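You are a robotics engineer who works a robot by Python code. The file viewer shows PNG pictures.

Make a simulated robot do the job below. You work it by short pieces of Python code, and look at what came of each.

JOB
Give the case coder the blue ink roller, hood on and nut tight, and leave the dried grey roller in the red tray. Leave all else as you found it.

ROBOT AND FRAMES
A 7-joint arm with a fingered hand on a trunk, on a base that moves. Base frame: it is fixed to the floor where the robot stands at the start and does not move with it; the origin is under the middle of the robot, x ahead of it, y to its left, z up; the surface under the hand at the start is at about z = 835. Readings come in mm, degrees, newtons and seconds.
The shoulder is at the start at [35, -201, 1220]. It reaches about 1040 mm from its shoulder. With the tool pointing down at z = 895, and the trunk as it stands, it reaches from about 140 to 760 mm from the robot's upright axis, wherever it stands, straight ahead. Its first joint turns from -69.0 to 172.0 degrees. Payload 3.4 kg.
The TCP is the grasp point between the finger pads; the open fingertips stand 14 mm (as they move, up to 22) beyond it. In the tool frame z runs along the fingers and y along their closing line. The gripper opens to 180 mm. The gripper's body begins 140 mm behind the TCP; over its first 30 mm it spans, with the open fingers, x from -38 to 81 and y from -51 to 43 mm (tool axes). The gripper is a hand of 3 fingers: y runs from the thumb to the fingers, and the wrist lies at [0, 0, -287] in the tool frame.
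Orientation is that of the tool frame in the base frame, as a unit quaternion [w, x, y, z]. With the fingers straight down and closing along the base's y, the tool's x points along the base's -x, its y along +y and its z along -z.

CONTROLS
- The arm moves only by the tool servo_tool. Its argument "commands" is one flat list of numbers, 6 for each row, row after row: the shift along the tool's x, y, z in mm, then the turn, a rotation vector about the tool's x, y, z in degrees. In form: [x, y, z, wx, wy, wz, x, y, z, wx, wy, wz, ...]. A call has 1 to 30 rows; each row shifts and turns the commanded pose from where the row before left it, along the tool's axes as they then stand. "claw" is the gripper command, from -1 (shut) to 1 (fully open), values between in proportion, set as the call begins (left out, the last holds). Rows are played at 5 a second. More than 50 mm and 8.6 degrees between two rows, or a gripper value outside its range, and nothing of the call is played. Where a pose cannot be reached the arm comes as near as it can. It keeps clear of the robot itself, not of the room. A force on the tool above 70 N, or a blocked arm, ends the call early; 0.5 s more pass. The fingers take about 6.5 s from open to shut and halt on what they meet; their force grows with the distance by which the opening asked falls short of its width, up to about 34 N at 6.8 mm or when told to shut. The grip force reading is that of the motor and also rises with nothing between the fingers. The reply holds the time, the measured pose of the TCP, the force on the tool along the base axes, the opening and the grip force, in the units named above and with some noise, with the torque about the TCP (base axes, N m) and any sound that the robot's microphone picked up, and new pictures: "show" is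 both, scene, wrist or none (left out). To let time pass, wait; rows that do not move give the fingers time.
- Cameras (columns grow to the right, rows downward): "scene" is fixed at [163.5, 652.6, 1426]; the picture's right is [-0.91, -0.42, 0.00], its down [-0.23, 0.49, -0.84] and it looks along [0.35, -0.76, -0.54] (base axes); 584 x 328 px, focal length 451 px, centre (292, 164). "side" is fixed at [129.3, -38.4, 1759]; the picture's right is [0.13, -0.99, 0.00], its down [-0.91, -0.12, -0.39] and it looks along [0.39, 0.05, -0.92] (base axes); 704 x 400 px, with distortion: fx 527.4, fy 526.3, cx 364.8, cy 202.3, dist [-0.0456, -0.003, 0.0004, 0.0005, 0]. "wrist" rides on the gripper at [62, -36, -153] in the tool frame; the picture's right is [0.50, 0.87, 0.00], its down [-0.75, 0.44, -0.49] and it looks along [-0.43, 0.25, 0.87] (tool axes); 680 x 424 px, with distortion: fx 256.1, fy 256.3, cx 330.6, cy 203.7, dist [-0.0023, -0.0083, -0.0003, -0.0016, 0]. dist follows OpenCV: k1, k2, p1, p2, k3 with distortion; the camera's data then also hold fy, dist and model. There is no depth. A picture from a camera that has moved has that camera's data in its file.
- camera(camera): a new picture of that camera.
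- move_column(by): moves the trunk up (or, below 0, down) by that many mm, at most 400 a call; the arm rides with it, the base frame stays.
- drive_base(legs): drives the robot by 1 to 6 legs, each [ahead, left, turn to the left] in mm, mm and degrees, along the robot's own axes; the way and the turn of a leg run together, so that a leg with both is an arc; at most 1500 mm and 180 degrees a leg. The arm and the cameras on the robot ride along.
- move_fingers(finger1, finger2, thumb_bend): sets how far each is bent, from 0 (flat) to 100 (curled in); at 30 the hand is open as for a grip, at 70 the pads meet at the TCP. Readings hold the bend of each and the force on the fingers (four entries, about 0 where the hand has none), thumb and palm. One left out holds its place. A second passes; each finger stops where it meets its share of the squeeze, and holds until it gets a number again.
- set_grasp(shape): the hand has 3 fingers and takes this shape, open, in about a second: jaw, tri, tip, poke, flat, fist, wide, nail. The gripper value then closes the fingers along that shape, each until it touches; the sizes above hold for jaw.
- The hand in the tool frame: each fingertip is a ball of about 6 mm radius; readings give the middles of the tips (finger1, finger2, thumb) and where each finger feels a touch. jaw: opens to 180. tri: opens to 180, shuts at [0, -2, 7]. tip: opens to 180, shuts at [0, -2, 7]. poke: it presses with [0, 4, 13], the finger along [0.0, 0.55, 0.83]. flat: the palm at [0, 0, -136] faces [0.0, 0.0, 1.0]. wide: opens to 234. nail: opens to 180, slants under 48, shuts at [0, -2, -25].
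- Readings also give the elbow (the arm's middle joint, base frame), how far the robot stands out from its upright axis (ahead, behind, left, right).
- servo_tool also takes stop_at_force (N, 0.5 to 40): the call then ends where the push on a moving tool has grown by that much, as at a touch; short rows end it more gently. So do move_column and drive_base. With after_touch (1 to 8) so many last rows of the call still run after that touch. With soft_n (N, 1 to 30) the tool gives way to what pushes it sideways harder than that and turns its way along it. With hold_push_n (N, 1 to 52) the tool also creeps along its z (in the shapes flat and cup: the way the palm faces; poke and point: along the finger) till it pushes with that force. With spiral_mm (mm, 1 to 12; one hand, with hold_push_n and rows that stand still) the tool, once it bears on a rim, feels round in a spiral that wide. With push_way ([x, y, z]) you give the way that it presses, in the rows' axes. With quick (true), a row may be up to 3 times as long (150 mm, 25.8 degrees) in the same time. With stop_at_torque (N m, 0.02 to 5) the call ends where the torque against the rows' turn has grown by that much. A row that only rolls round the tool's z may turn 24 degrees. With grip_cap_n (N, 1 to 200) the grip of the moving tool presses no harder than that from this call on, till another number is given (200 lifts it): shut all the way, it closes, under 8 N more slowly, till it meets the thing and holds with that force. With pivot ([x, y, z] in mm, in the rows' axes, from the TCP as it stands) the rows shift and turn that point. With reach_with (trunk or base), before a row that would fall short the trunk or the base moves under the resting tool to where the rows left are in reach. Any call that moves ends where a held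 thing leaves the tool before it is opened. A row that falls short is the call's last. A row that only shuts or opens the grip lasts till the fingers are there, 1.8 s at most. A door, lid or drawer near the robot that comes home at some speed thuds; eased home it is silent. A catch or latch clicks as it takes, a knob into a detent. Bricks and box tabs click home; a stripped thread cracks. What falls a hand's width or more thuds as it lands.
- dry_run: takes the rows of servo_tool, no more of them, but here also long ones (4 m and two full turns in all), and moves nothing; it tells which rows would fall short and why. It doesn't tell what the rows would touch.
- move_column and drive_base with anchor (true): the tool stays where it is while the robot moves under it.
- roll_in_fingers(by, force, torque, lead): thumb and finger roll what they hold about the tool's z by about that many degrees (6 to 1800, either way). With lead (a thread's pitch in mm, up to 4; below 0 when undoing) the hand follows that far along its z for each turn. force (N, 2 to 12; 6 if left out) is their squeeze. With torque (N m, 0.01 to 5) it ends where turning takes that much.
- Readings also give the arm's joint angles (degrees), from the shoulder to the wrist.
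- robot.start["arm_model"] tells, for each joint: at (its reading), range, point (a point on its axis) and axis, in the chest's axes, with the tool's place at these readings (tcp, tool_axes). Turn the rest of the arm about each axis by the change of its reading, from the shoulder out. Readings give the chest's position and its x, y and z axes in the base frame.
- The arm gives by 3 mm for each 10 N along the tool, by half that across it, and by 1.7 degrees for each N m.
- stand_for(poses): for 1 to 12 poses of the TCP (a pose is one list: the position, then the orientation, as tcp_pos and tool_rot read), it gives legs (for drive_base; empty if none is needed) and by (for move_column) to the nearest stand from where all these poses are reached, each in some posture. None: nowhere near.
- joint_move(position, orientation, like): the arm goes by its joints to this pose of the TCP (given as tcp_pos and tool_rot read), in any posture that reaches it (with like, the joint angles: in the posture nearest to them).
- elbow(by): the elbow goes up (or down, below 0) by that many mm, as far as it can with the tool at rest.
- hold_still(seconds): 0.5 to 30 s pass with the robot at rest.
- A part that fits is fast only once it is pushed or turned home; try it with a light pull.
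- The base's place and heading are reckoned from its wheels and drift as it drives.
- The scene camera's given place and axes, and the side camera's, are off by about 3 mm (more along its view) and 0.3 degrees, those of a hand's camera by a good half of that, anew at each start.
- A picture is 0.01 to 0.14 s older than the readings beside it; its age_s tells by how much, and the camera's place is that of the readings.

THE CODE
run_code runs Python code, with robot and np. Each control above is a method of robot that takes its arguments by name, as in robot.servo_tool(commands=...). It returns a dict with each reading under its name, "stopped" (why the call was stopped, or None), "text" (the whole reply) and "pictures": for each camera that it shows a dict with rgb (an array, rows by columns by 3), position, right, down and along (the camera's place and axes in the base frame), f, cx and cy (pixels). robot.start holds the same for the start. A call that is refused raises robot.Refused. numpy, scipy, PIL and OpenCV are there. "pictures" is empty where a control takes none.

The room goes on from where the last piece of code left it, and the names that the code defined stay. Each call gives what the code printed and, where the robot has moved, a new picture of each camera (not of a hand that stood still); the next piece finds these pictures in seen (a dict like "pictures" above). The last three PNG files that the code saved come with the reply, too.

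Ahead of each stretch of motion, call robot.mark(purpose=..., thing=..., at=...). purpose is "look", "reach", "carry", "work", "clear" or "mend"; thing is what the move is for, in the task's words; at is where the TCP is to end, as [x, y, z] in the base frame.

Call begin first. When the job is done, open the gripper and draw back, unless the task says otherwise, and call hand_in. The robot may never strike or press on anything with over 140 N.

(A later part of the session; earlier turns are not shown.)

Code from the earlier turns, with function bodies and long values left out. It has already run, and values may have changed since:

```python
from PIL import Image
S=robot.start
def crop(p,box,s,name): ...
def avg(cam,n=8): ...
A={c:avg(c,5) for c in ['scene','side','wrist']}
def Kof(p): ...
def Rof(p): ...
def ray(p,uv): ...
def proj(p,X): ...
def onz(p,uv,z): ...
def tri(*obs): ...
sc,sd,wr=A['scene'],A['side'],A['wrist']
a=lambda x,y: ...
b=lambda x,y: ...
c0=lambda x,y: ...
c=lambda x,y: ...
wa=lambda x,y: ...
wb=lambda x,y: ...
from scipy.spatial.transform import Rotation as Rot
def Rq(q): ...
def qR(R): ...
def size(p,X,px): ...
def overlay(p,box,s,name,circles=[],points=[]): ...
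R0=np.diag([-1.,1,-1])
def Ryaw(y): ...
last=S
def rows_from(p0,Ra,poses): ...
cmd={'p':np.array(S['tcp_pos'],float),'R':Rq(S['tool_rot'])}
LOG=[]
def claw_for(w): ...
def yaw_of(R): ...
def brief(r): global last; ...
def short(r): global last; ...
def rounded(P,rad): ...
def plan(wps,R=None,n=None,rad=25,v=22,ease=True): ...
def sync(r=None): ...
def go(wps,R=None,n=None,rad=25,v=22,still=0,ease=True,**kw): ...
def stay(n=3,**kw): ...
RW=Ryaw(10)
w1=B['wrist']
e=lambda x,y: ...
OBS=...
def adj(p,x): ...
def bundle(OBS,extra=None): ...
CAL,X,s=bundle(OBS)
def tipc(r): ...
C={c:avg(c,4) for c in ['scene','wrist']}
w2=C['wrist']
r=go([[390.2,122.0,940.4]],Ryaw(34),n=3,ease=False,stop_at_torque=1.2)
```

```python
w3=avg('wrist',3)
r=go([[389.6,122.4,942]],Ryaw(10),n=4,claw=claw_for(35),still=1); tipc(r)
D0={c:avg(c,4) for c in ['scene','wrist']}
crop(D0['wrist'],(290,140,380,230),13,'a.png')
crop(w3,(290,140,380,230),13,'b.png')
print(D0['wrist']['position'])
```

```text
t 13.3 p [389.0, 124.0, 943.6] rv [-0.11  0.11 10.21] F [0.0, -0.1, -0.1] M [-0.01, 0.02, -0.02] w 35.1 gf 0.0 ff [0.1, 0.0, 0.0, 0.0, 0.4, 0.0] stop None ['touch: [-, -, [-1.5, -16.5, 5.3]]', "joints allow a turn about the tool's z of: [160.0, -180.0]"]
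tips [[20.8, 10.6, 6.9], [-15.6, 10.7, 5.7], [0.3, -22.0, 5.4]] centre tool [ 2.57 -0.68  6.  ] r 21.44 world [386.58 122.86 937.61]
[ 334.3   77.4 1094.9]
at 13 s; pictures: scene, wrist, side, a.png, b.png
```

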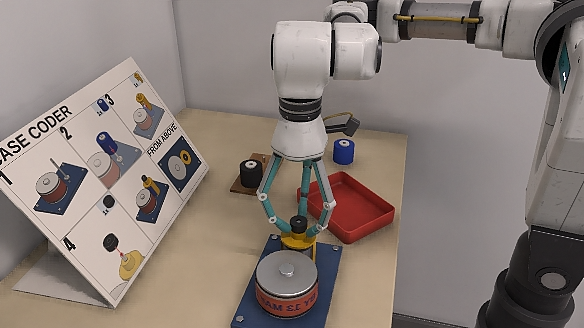

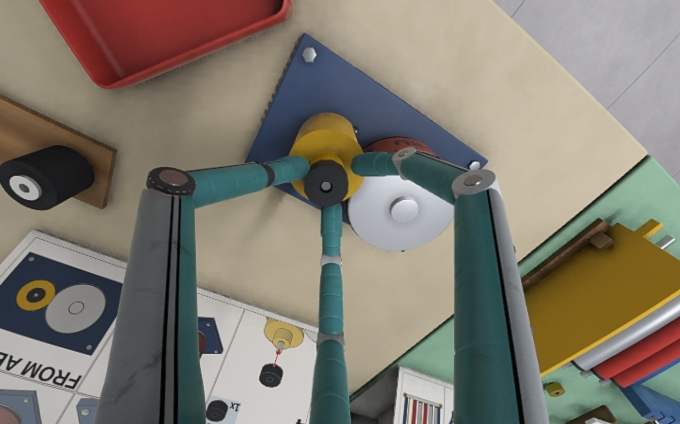

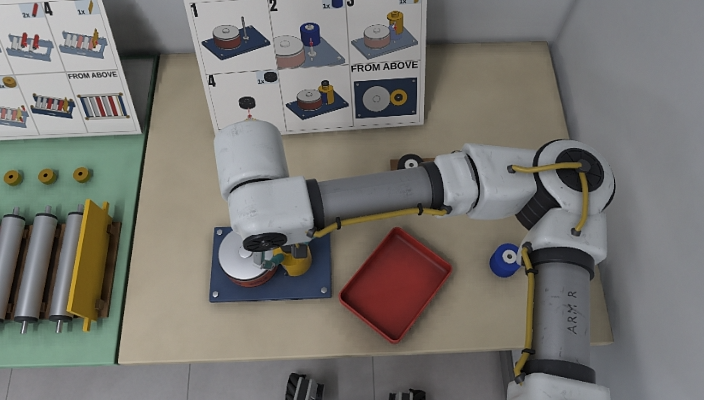

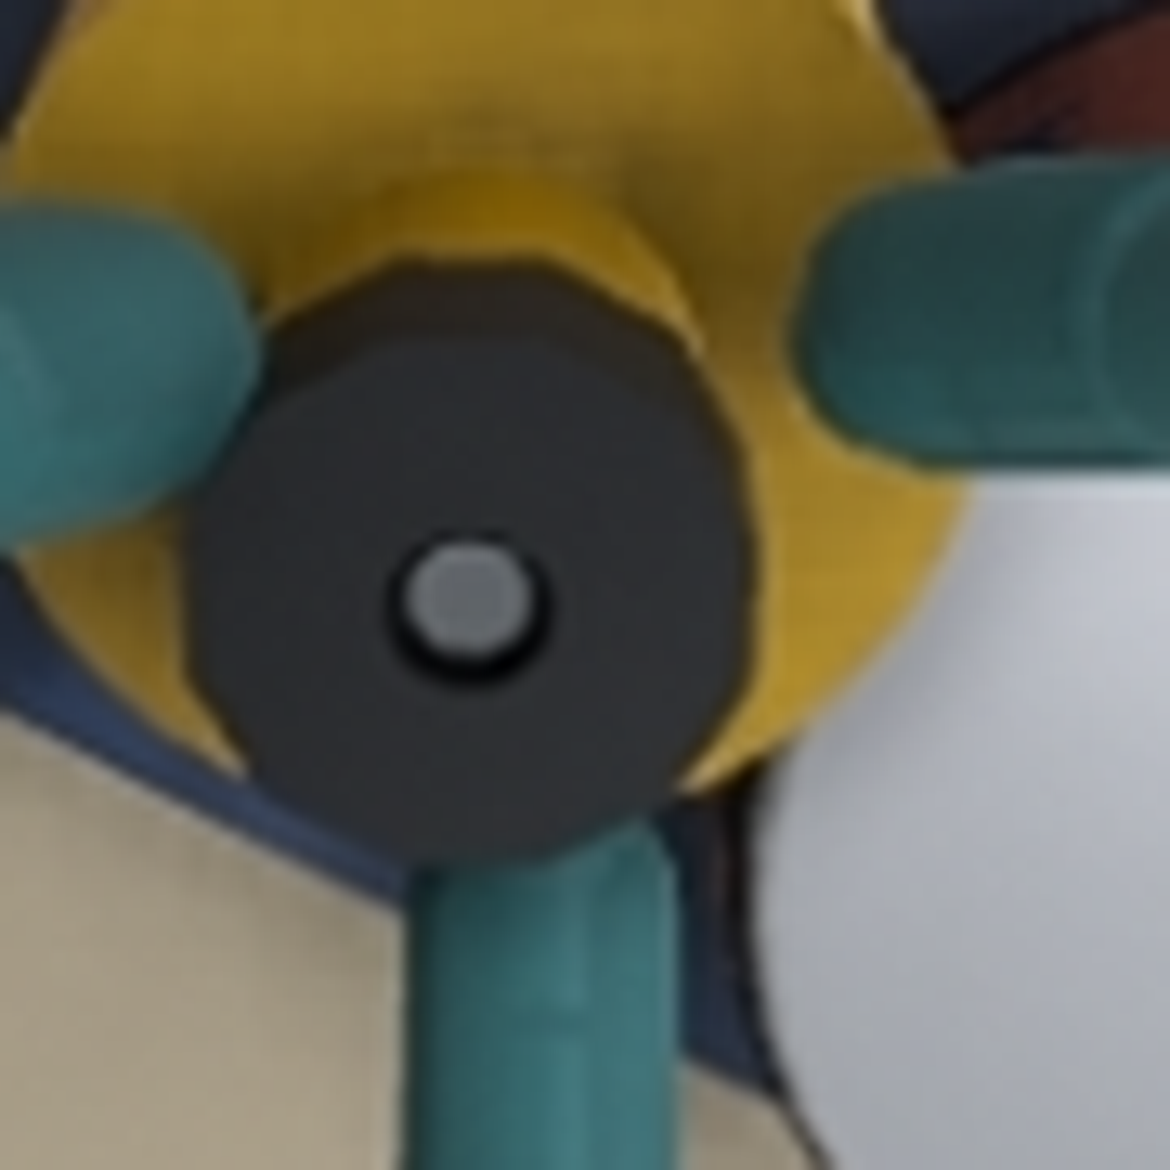

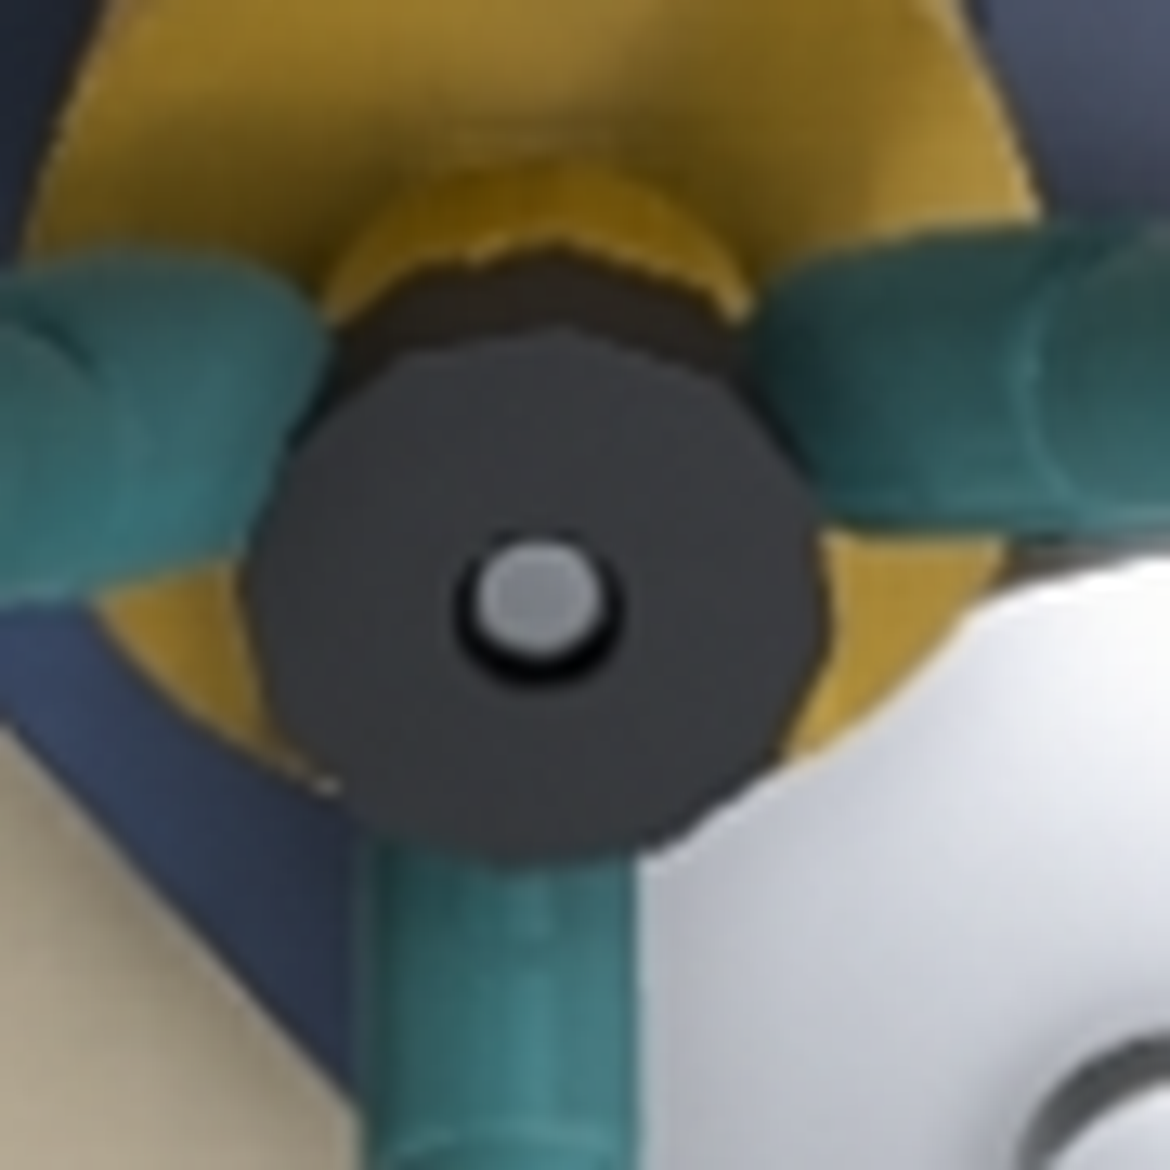

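```python
w0=S['pictures']['wrist']
Rt=Rq(S['tool_rot']); CAM_T=Rt.T@(w0['position']-np.array(S['tcp_pos'])); CAM_R=Rof(w0)@Rt
print(CAM_T, CAM_R)
def tcp_from_cam(p):
    R=Rof(p).T@CAM_R; U,_,V=np.linalg.svd(R); R=U@V
    return np.array(p['position'])-R@CAM_T,R
for p in (w1,w2,w3,D0['wrist'],seen['wrist']):
    t_,R_=tcp_from_cam(p); print(p['position'],t_,yaw_of(R_))
for i in range(3):
    r=robot.camera(camera='wrist'); print(r['text'][:200], r['pictures']['wrist']['position'])
f13=lambda x,y:(290+x/13,140+y/13)
nut_obs=[(w1,(280+563/12,95+843/12)),(w2,f13(551,606)),(w3,f13(540,607)),(D0['wrist'],f13(470,608))]
for z in (942,944,946):
    print(z,[onz(p,uv,z)[:2] for p,uv in nut_obs])
print([ (l['t'],l['chest position'],l['robot x, y, heading']) for l in LOG])
```

```text
[  62.5  -35.4 -153.3] [[ 0.5   0.87 -0.  ]
 [-0.75  0.43 -0.49]
 [-0.43  0.25  0.87]]
[ 332.7   80.8 1129.6] [388.41 125.78 976.2 ] [-0.27 -0.09  9.98]
[ 337.4   75.7 1093.6] [392.27 122.35 940.39] [0.38 0.18 9.96]
[ 358.7   58.9 1093.3] [390.76 123.35 940.07] [ 0.09  0.01 33.87]
[ 334.3   77.4 1094.9] [389.36 122.99 941.44] [-0.12  0.07 10.22]
[ 334.3   77.4 1094.9] [389.36 122.99 941.44] [-0.12  0.07 10.22]
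taken [ 334.3   77.4 1094.9]
taken [ 334.3   77.4 1094.9]
taken [ 334.3   77.4 1094.9]
942 [array([389.96, 123.96]), array([392.03, 124.45]), array([390.13, 124.84]), array([392.22, 122.36])]
944 [array([389.35, 123.5 ]), array([391.31, 123.8 ]), array([389.72, 123.97]), array([391.46, 121.78])]
946 [array([388.74, 123.04]), array([390.58, 123.16]), array([389.3 , 123.09]), array([390.7 , 121.19])]
[(0.9, [18.4, -3.3, 1220.0], [2.5, 1.0, -0.0]), (5.9, [18.6, -2.1, 1220.9], [2.5, 1.0, -0.0]), (7.4, [18.7, -2.3, 1220.9], [2.5, 1.0, -0.0]), (9.2, [19.4, -3.1, 1221.3], [2.5, 1.0, -0.0]), (10.4, [19.8, -3.1, 1221.8], [2.5, 1.0, -0.0]), (11.7, [19.8, -2.7, 1221.8], [2.5, 1.0, -0.0]), (13.3, [19.4, -2.2, 1221.1], [2.5, 1.0, -0.0])]
at 13 s; pictures: none, as the robot has not moved
```

```python
r=go([cmd['p']+[1.0,-1.3,0]],n=2,claw=-1,grip_cap_n=8); tipc(r)
D1={c:avg(c,4) for c in ['scene','wrist']}
r=brief(robot.roll_in_fingers(by=-360,force=8,lead=-2)); tipc(r)
D2={c:avg(c,4) for c in ['scene','wrist']}
def pair(L,box,s,name):
    ims=[Image.fromarray(p['rgb']).crop(box) for p in L]; ims=[i.resize((i.width*s,i.height*s),Image.LANCZOS) for i in ims]
    o=Image.new('RGB',(sum(i.width for i in ims),ims[0].height))
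    for k,i in enumerate(ims): o.paste(i,(k*i.width,0))
    o.save(name)
pair([D1['wrist'],D2['wrist']],(290,140,370,230),9,'a.png')
pair([D1['scene'],D2['scene']],(275,195,325,255),14,'b.png')
```

```text
t 14.9 p [389.4, 124.1, 942.9] rv [-0.11  0.11 10.21] F [0.2, 1.8, 0.5] M [0.02, 0.01, -0.04] w 25.6 gf 8.3 ff [6.1, 6.3, 0.0, 0.0, 5.4, 0.0] stop None ['touch: [[11.7, 6.1, 7.0], [-11.0, 6.9, 6.6], [-0.5, -16.1, 6.7]]', "joints allow a turn about the tool's z of: [160.0, -180.0]"]
tips [[14.3, 10.5, 6.8], [-14.0, 9.3, 6.4], [-0.1, -19.4, 7.1]] centre tool [ 0.63 -1.33  6.77] r 18.08 world [389.01 122.66 936.14]
t: 46.1
tcp_pos: [388.2, 122.0, 944.5]
tool_rot: [0.002, -0.088, 0.996, 0.001]
ft_force: [0.6, 0.1, -0.3]
mean force: [0.09, 0.28, 0.07]
moment: [0.0, -0.02, 0.0]
gripper_width: 35.9
gripper_force: 0.0
shape: tip
bend: [62.0, 62.0, 62.0]
finger forces: [0.0, 0.0, 0.0, 0.1, 0.1, 0.0]
fingertips: [[21.4, 12.5, 7.3], [-21.3, 11.9, 7.2], [0.0, -24.0, 7.3]]
joint angles: [86.1, 10.4, -82.5, 121.9, 87.3, -99.0, 10.8]
elbow: [417.8, -242.2, 1180.3]
trunk travel left (down, up): [-328.0, 215.0]
robot x, y, heading: [2.5, 1.0, -0.0]
stands out: [491.0, 256.0, 239.0, 314.0]
chest position: [18.3, -2.5, 1221.9]
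chest axes: [[0.9986, 0.0001, -0.0531], [0.0, 1.0, 0.0019], [0.0531, -0.0019, 0.9986]]
fingers rolled: -360.0
strokes: 4
rotvec [ 0.11 -0.23 10.1 ]
--
tips [[21.4, 12.5, 7.3], [-21.3, 11.9, 7.2], [0.0, -24.0, 7.3]] centre tool [0.22 0.4  7.27] r 24.4 world [387.95 122.37 937.23]
at 46 s; pictures: scene, wrist, side, a.png, b.png
```

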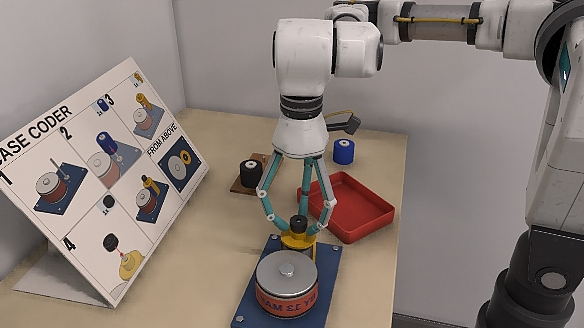

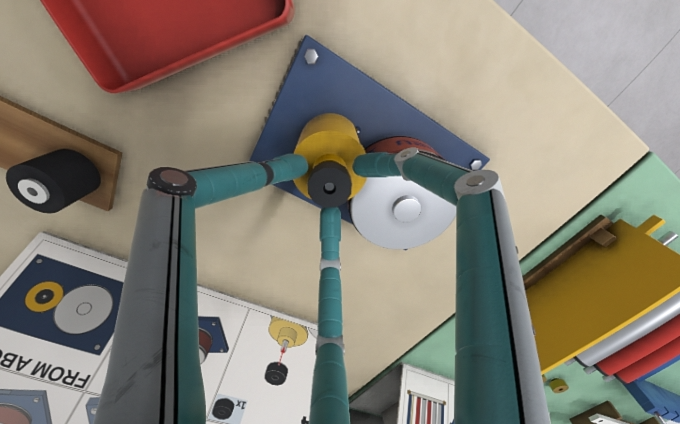

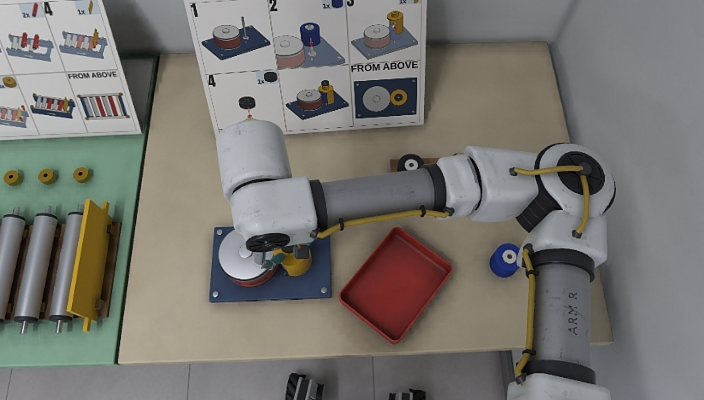

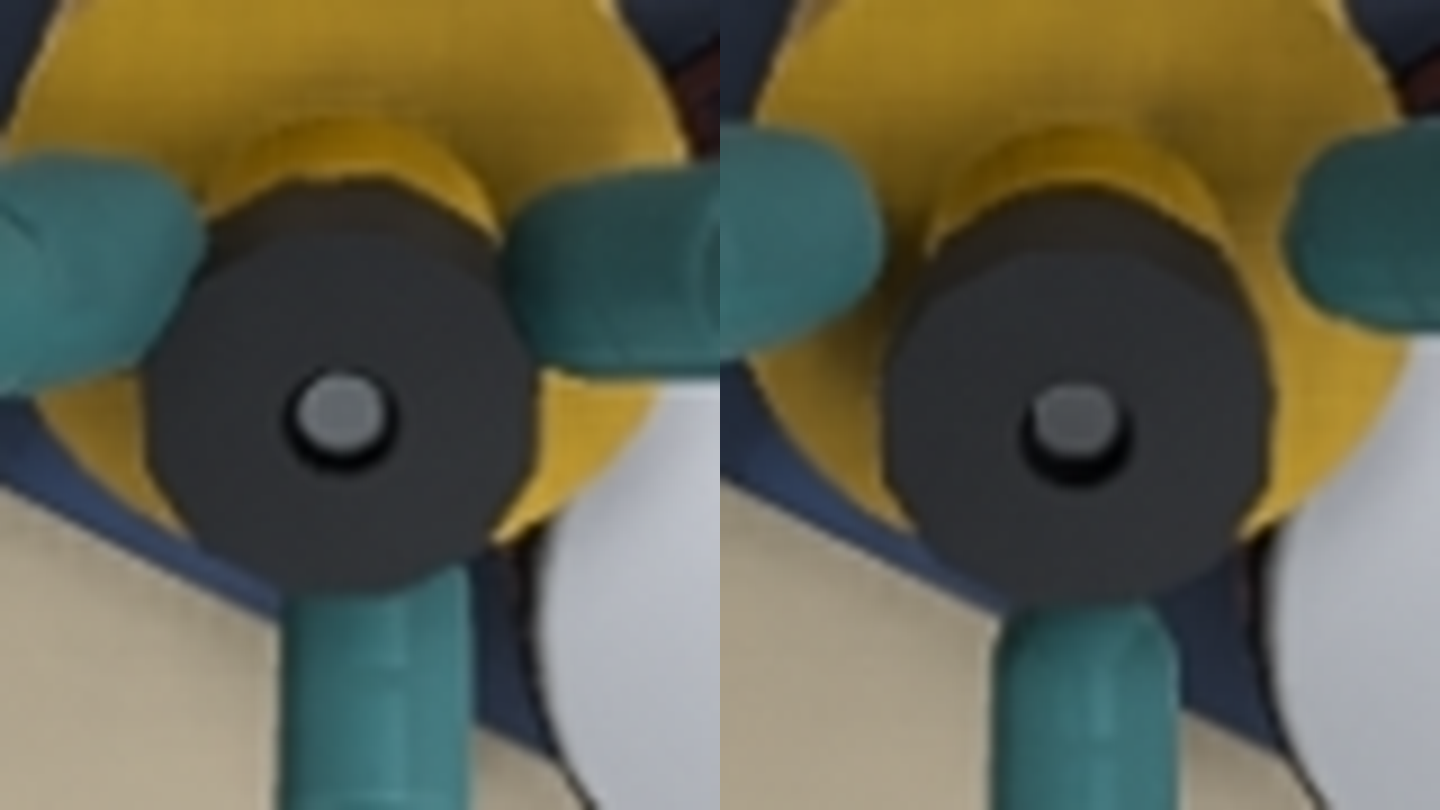

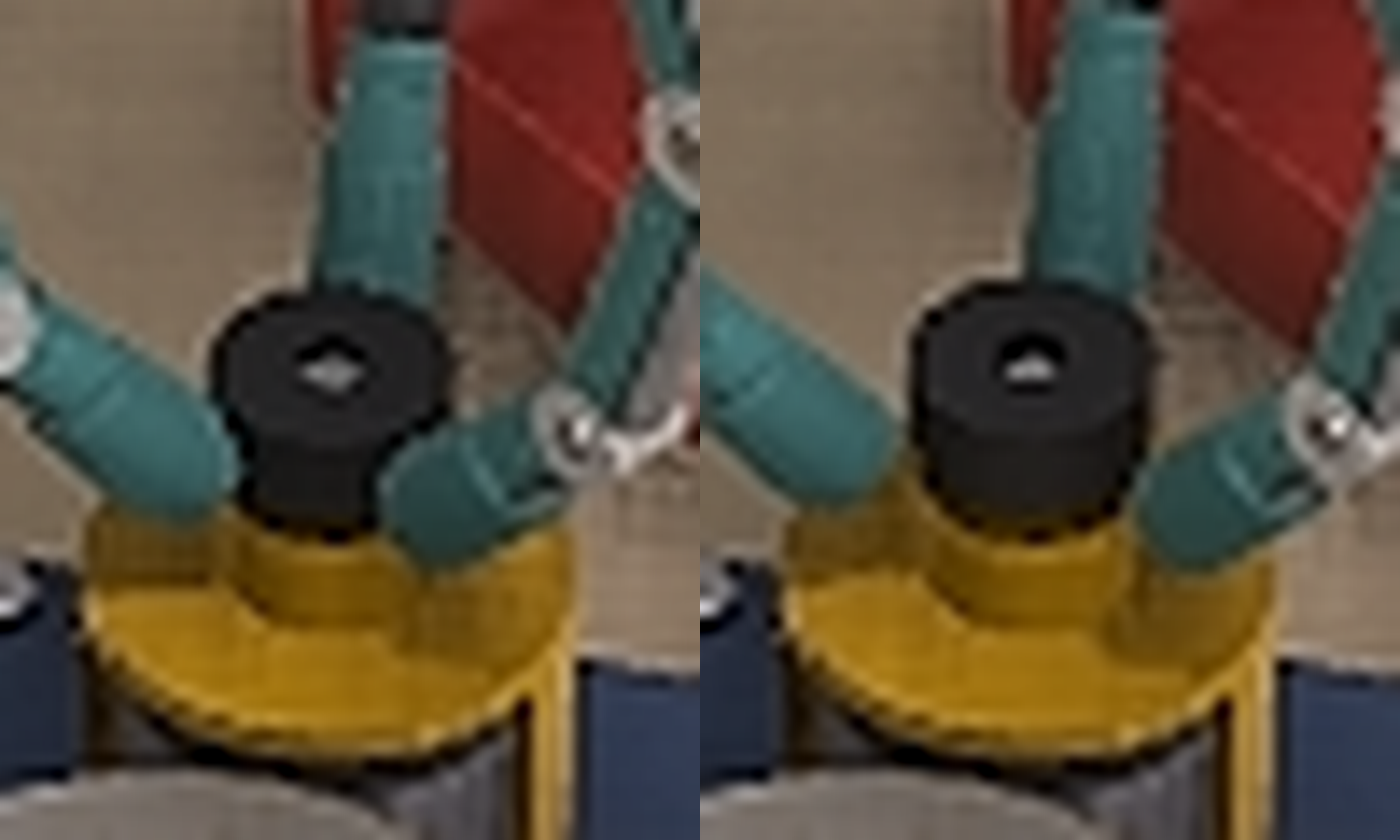

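```python
for D in (A,C,D1,D2):
    g=D['scene']['rgb'].astype(float)
    col=g[211:238,297:300].mean(1)
    print(np.round(col[:,0]).astype(int).tolist())
for D in (C,D1,D2):
    g=D['wrist']['rgb'].astype(float).mean(2)
    sub=g[178:196,320:340]; m=np.clip(sub-75,0,None); cx_=320+(m.sum(0)@np.arange(20))/m.sum(); 
    x=int(round(cx_)); print(round(cx_+.5,2),np.round(g[176:212,x-1:x+2].mean(1)).astype(int).tolist())
scA=adj(sc,CAL['scene']); print(proj(scA,[[390.5,123.4,943],[390.5,123.4,944]]))
```

```text
[131, 139, 132, 153, 71, 39, 47, 48, 18, 39, 142, 93, 35, 45, 46, 47, 37, 40, 40, 40, 43, 41, 28, 168, 148, 140, 141]
[45, 47, 44, 58, 30, 26, 33, 38, 12, 32, 118, 76, 28, 36, 37, 38, 31, 33, 33, 33, 36, 28, 14, 148, 129, 121, 122]
[52, 50, 45, 48, 27, 28, 35, 38, 10, 32, 119, 72, 30, 37, 37, 39, 24, 27, 26, 26, 30, 27, 34, 133, 121, 118, 118]
[72, 71, 73, 68, 26, 36, 37, 34, 1, 39, 133, 25, 40, 37, 40, 34, 34, 34, 34, 35, 38, 51, 53, 144, 129, 122, 124]
332.28 [47, 47, 47, 47, 44, 62, 111, 108, 106, 105, 105, 106, 108, 90, 38, 8, 21, 44, 52, 51, 51, 51, 51, 51, 51, 51, 52, 52, 52, 51, 61, 83, 92, 93, 95, 97]
327.88 [47, 48, 47, 47, 46, 60, 105, 104, 101, 102, 101, 103, 105, 80, 27, 6, 27, 48, 52, 50, 51, 51, 51, 51, 51, 51, 51, 51, 51, 52, 61, 69, 71, 72, 74, 76]
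329.53 [47, 47, 47, 47, 46, 45, 54, 84, 81, 79, 78, 77, 78, 78, 47, 11, 7, 10, 37, 51, 50, 50, 50, 50, 50, 50, 51, 50, 51, 50, 50, 52, 58, 63, 69, 72]
[[298.69 220.75]
 [298.69 220.29]]
at 46 s; pictures: none, as the robot has not moved
```

```python
r=brief(robot.roll_in_fingers(by=-1800,force=8,lead=-1.25)); tipc(r)
D3={c:avg(c,4) for c in ['scene','wrist']}
pair([D2['wrist'],D3['wrist']],(290,140,370,230),9,'a.png')
pair([D2['scene'],D3['scene']],(275,195,325,255),14,'b.png')
print(tcp_from_cam(D3['wrist'])[0])
```

```text
t: 113.0
tcp_pos: [389.5, 121.8, 948.6]
tool_rot: [-0.001, 0.996, -0.094, -0.005]
ft_force: [-0.6, -0.4, 0.1]
mean force: [0.27, 0.32, -0.47]
moment: [-0.01, -0.02, 0.0]
gripper_width: 34.7
gripper_force: 0.1
shape: tip
bend: [62.0, 62.0, 62.0]
finger forces: [0.0, 0.0, 0.0, 0.1, 0.1, 0.0]
fingertips: [[20.5, 10.8, 7.1], [-20.3, 12.1, 8.6], [0.0, -24.0, 7.3]]
joint angles: [87.1, 10.8, -82.8, 121.4, 88.7, -97.9, -148.9]
elbow: [418.1, -242.5, 1187.2]
trunk travel left (down, up): [-329.0, 214.0]
robot x, y, heading: [2.5, 1.0, -0.0]
stands out: [490.0, 256.0, 239.0, 315.0]
chest position: [17.7, -2.0, 1222.9]
chest axes: [[0.9986, 0.0001, -0.0522], [0.0, 1.0, 0.0018], [0.0522, -0.0018, 0.9986]]
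fingers rolled: -1060.0
strokes: 7
rotvec [  0.85  -0.17 169.21]
--
tips [[20.5, 10.8, 7.1], [-20.3, 12.1, 8.6], [0.0, -24.0, 7.3]] centre tool [-0.28 -0.4   7.67] r 23.6 world [389.23 122.27 940.94]
[390.2  122.74 946.99]
at 113 s; pictures: scene, wrist, side, a.png, b.png
```

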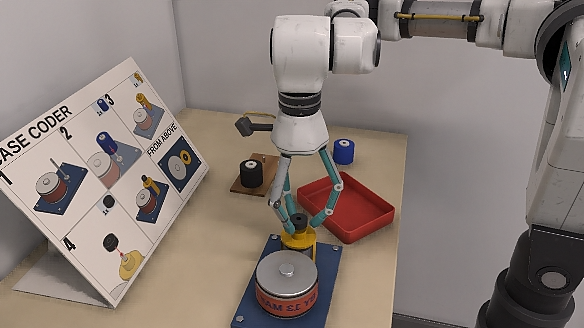

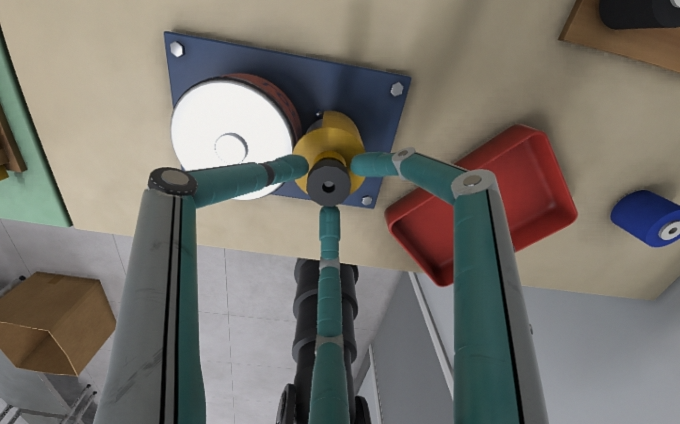

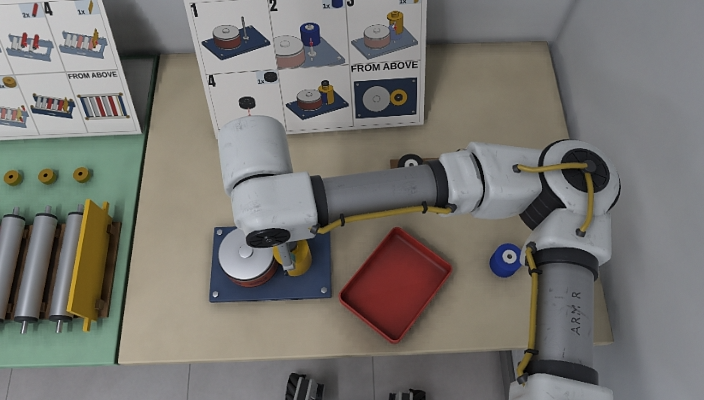

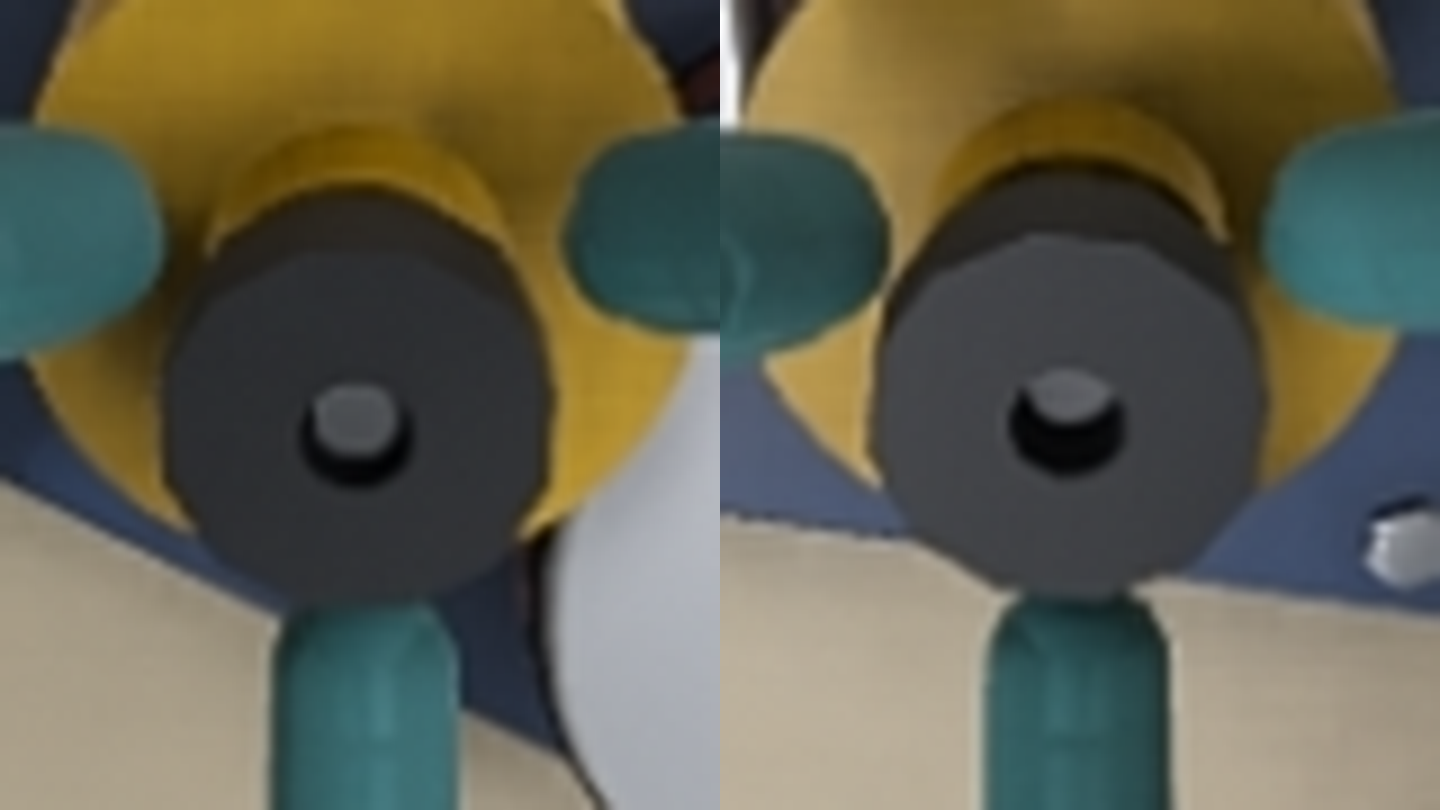

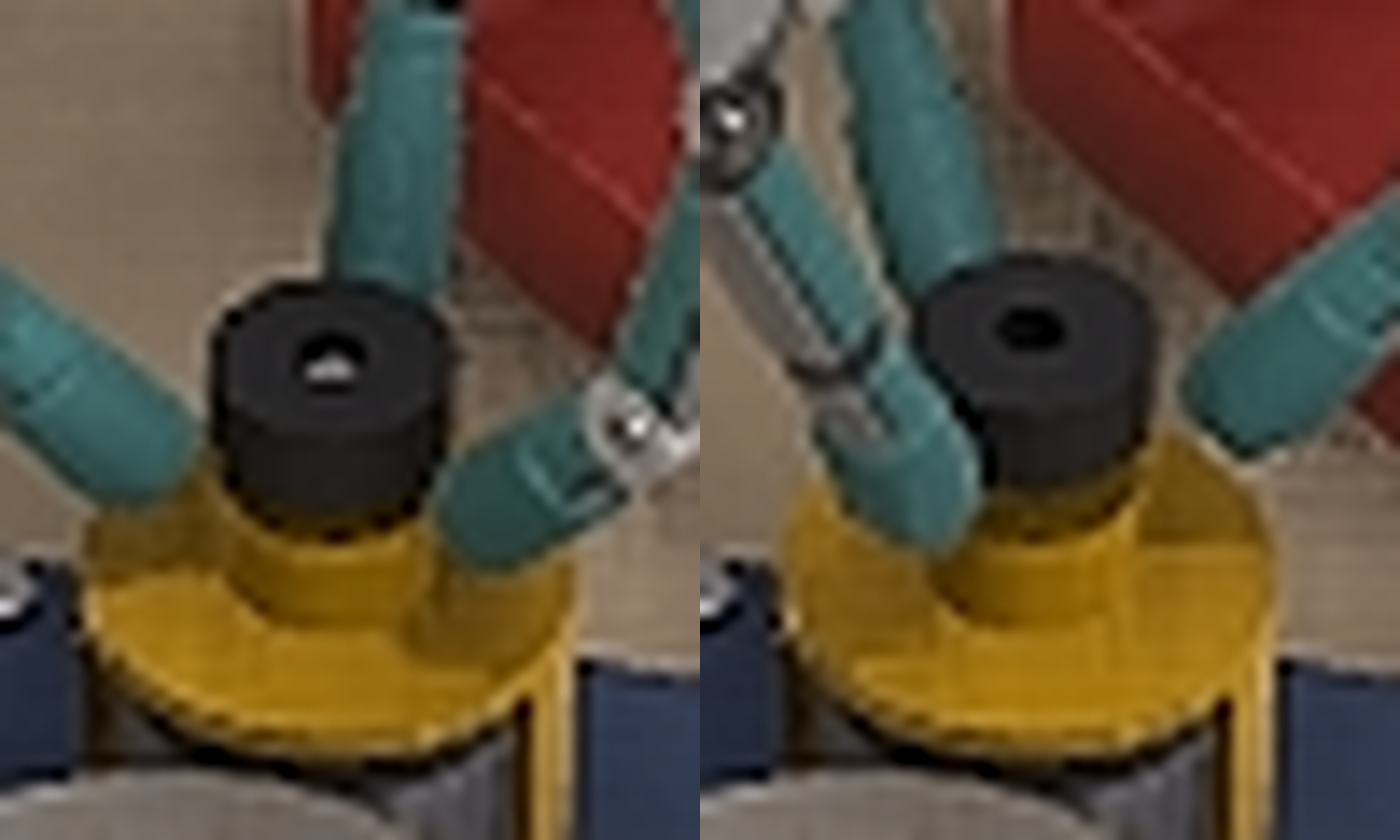

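```python
print(last['stopped'], [k for k in last.keys()])
print(LOG[-2]['stopped'])
w4=D3['wrist']
crop(w4,(150,20,430,220),5,'a.png')
crop(w4,(590,170,680,260),10,'b.png')
g=D3['scene']['rgb'].astype(float); print(np.round(g[211:238,297:300].mean(1)[:,0]).astype(int).tolist())
```

```text
None ['stopped', 'text', 't', 'tcp_pos', 'tool_rot', 'ft_force', 'mean force', 'moment', 'gripper_width', 'gripper_force', 'shape', 'bend', 'finger forces', 'fingertips', 'joint angles', 'elbow', 'trunk travel left (down, up)', 'robot x, y, heading', 'stands out', 'chest position', 'chest axes', 'fingers rolled', 'strokes', 'pictures']
None
[88, 93, 34, 43, 44, 51, 5, 10, 4, 43, 44, 42, 45, 34, 29, 32, 32, 32, 31, 56, 68, 76, 78, 143, 133, 130, 131]
at 113 s; pictures: a.png, b.png
```

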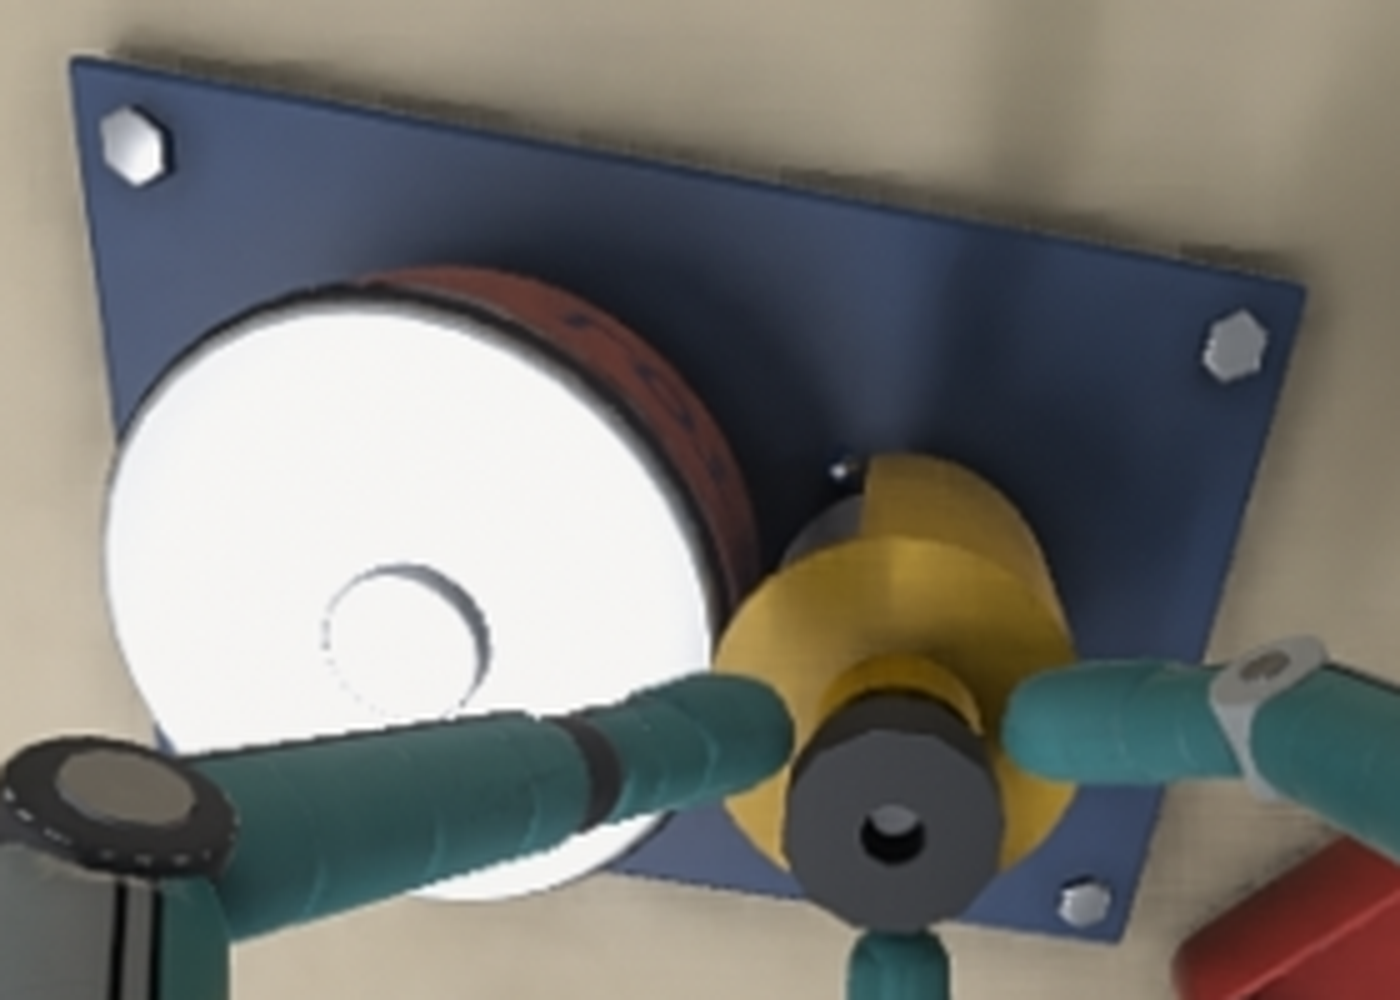

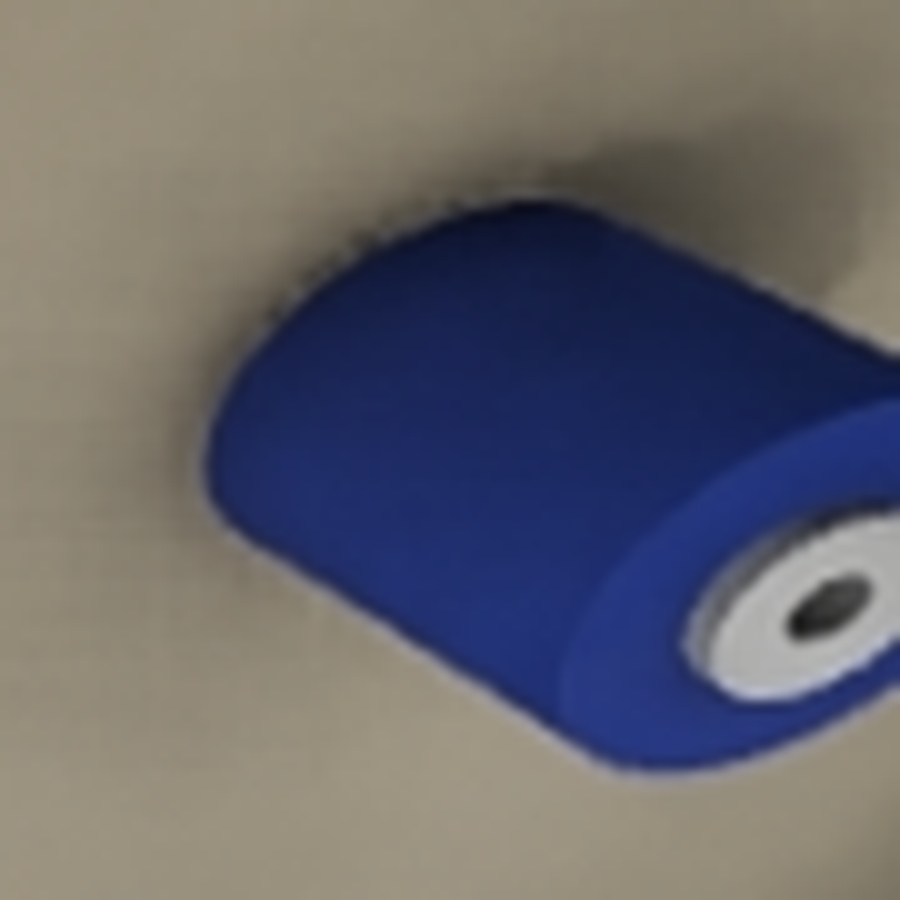

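```python
g5=lambda x,y:(150+x/5,20+y/5)
OBS+=[('bolt3','wrist',w4,g5(133,147)),('bolt1','wrist',w4,g5(1235,347)),('bolt2','wrist',w4,g5(1085,903)),('drum knob','wrist',w4,g5(402,648)),('blue','wrist',w4,(590+83.0,170+60.7))]
r=brief(robot.roll_in_fingers(by=-1080,force=8,lead=-1.5)); tipc(r); print(r['stopped'])
D4={c:avg(c,4) for c in ['scene','wrist']}
pair([D3['wrist'],D4['wrist']],(290,140,370,230),9,'a.png')
pair([D3['scene'],D4['scene']],(275,195,325,255),14,'b.png')
print(tcp_from_cam(D4['wrist'])[0])
```

```text
t: 128.6
tcp_pos: [389.8, 123.7, 953.8]
tool_rot: [-0.003, 0.995, -0.095, -0.007]
ft_force: [-1.2, 0.5, 0.0]
moment: [0.0, 0.0, 0.02]
gripper_width: 24.0
gripper_force: 8.2
shape: tip
bend: [65.0, 65.0, 65.0]
finger forces: [6.8, 8.8, 0.0, 0.0, 8.0, 0.0]
fingertips: [[15.8, 8.5, 7.0], [-16.5, 9.4, 7.7], [0.2, -17.6, 6.7]]
touch: [[11.6, 8.4, 6.9], [-13.8, 7.8, 7.6], [-1.0, -13.1, 7.5]]
joint angles: [86.5, 10.5, -81.4, 121.2, 88.8, -99.1, -148.9]
elbow: [413.9, -241.4, 1186.7]
trunk travel left (down, up): [-330.0, 213.0]
robot x, y, heading: [2.5, 1.0, -0.0]
stands out: [490.0, 256.0, 239.0, 315.0]
chest position: [17.8, -1.9, 1222.9]
chest axes: [[0.9986, 0.0001, -0.0523], [0.0, 1.0, 0.0017], [0.0523, -0.0017, 0.9986]]
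fingers rolled: -180.0
strokes: 2
stopped: it has come off its thread and is still held
rotvec [  1.19  -0.51 169.09]
--
tips [[15.8, 8.5, 7.0], [-16.5, 9.4, 7.7], [0.2, -17.6, 6.7]] centre tool [-0.58  0.58  7.13] r 18.2 world [389.02 123.29 946.67]
it has come off its thread and is still held
[390.37 124.23 953.35]
at 129 s; pictures: scene, wrist, side, a.png, b.png
```

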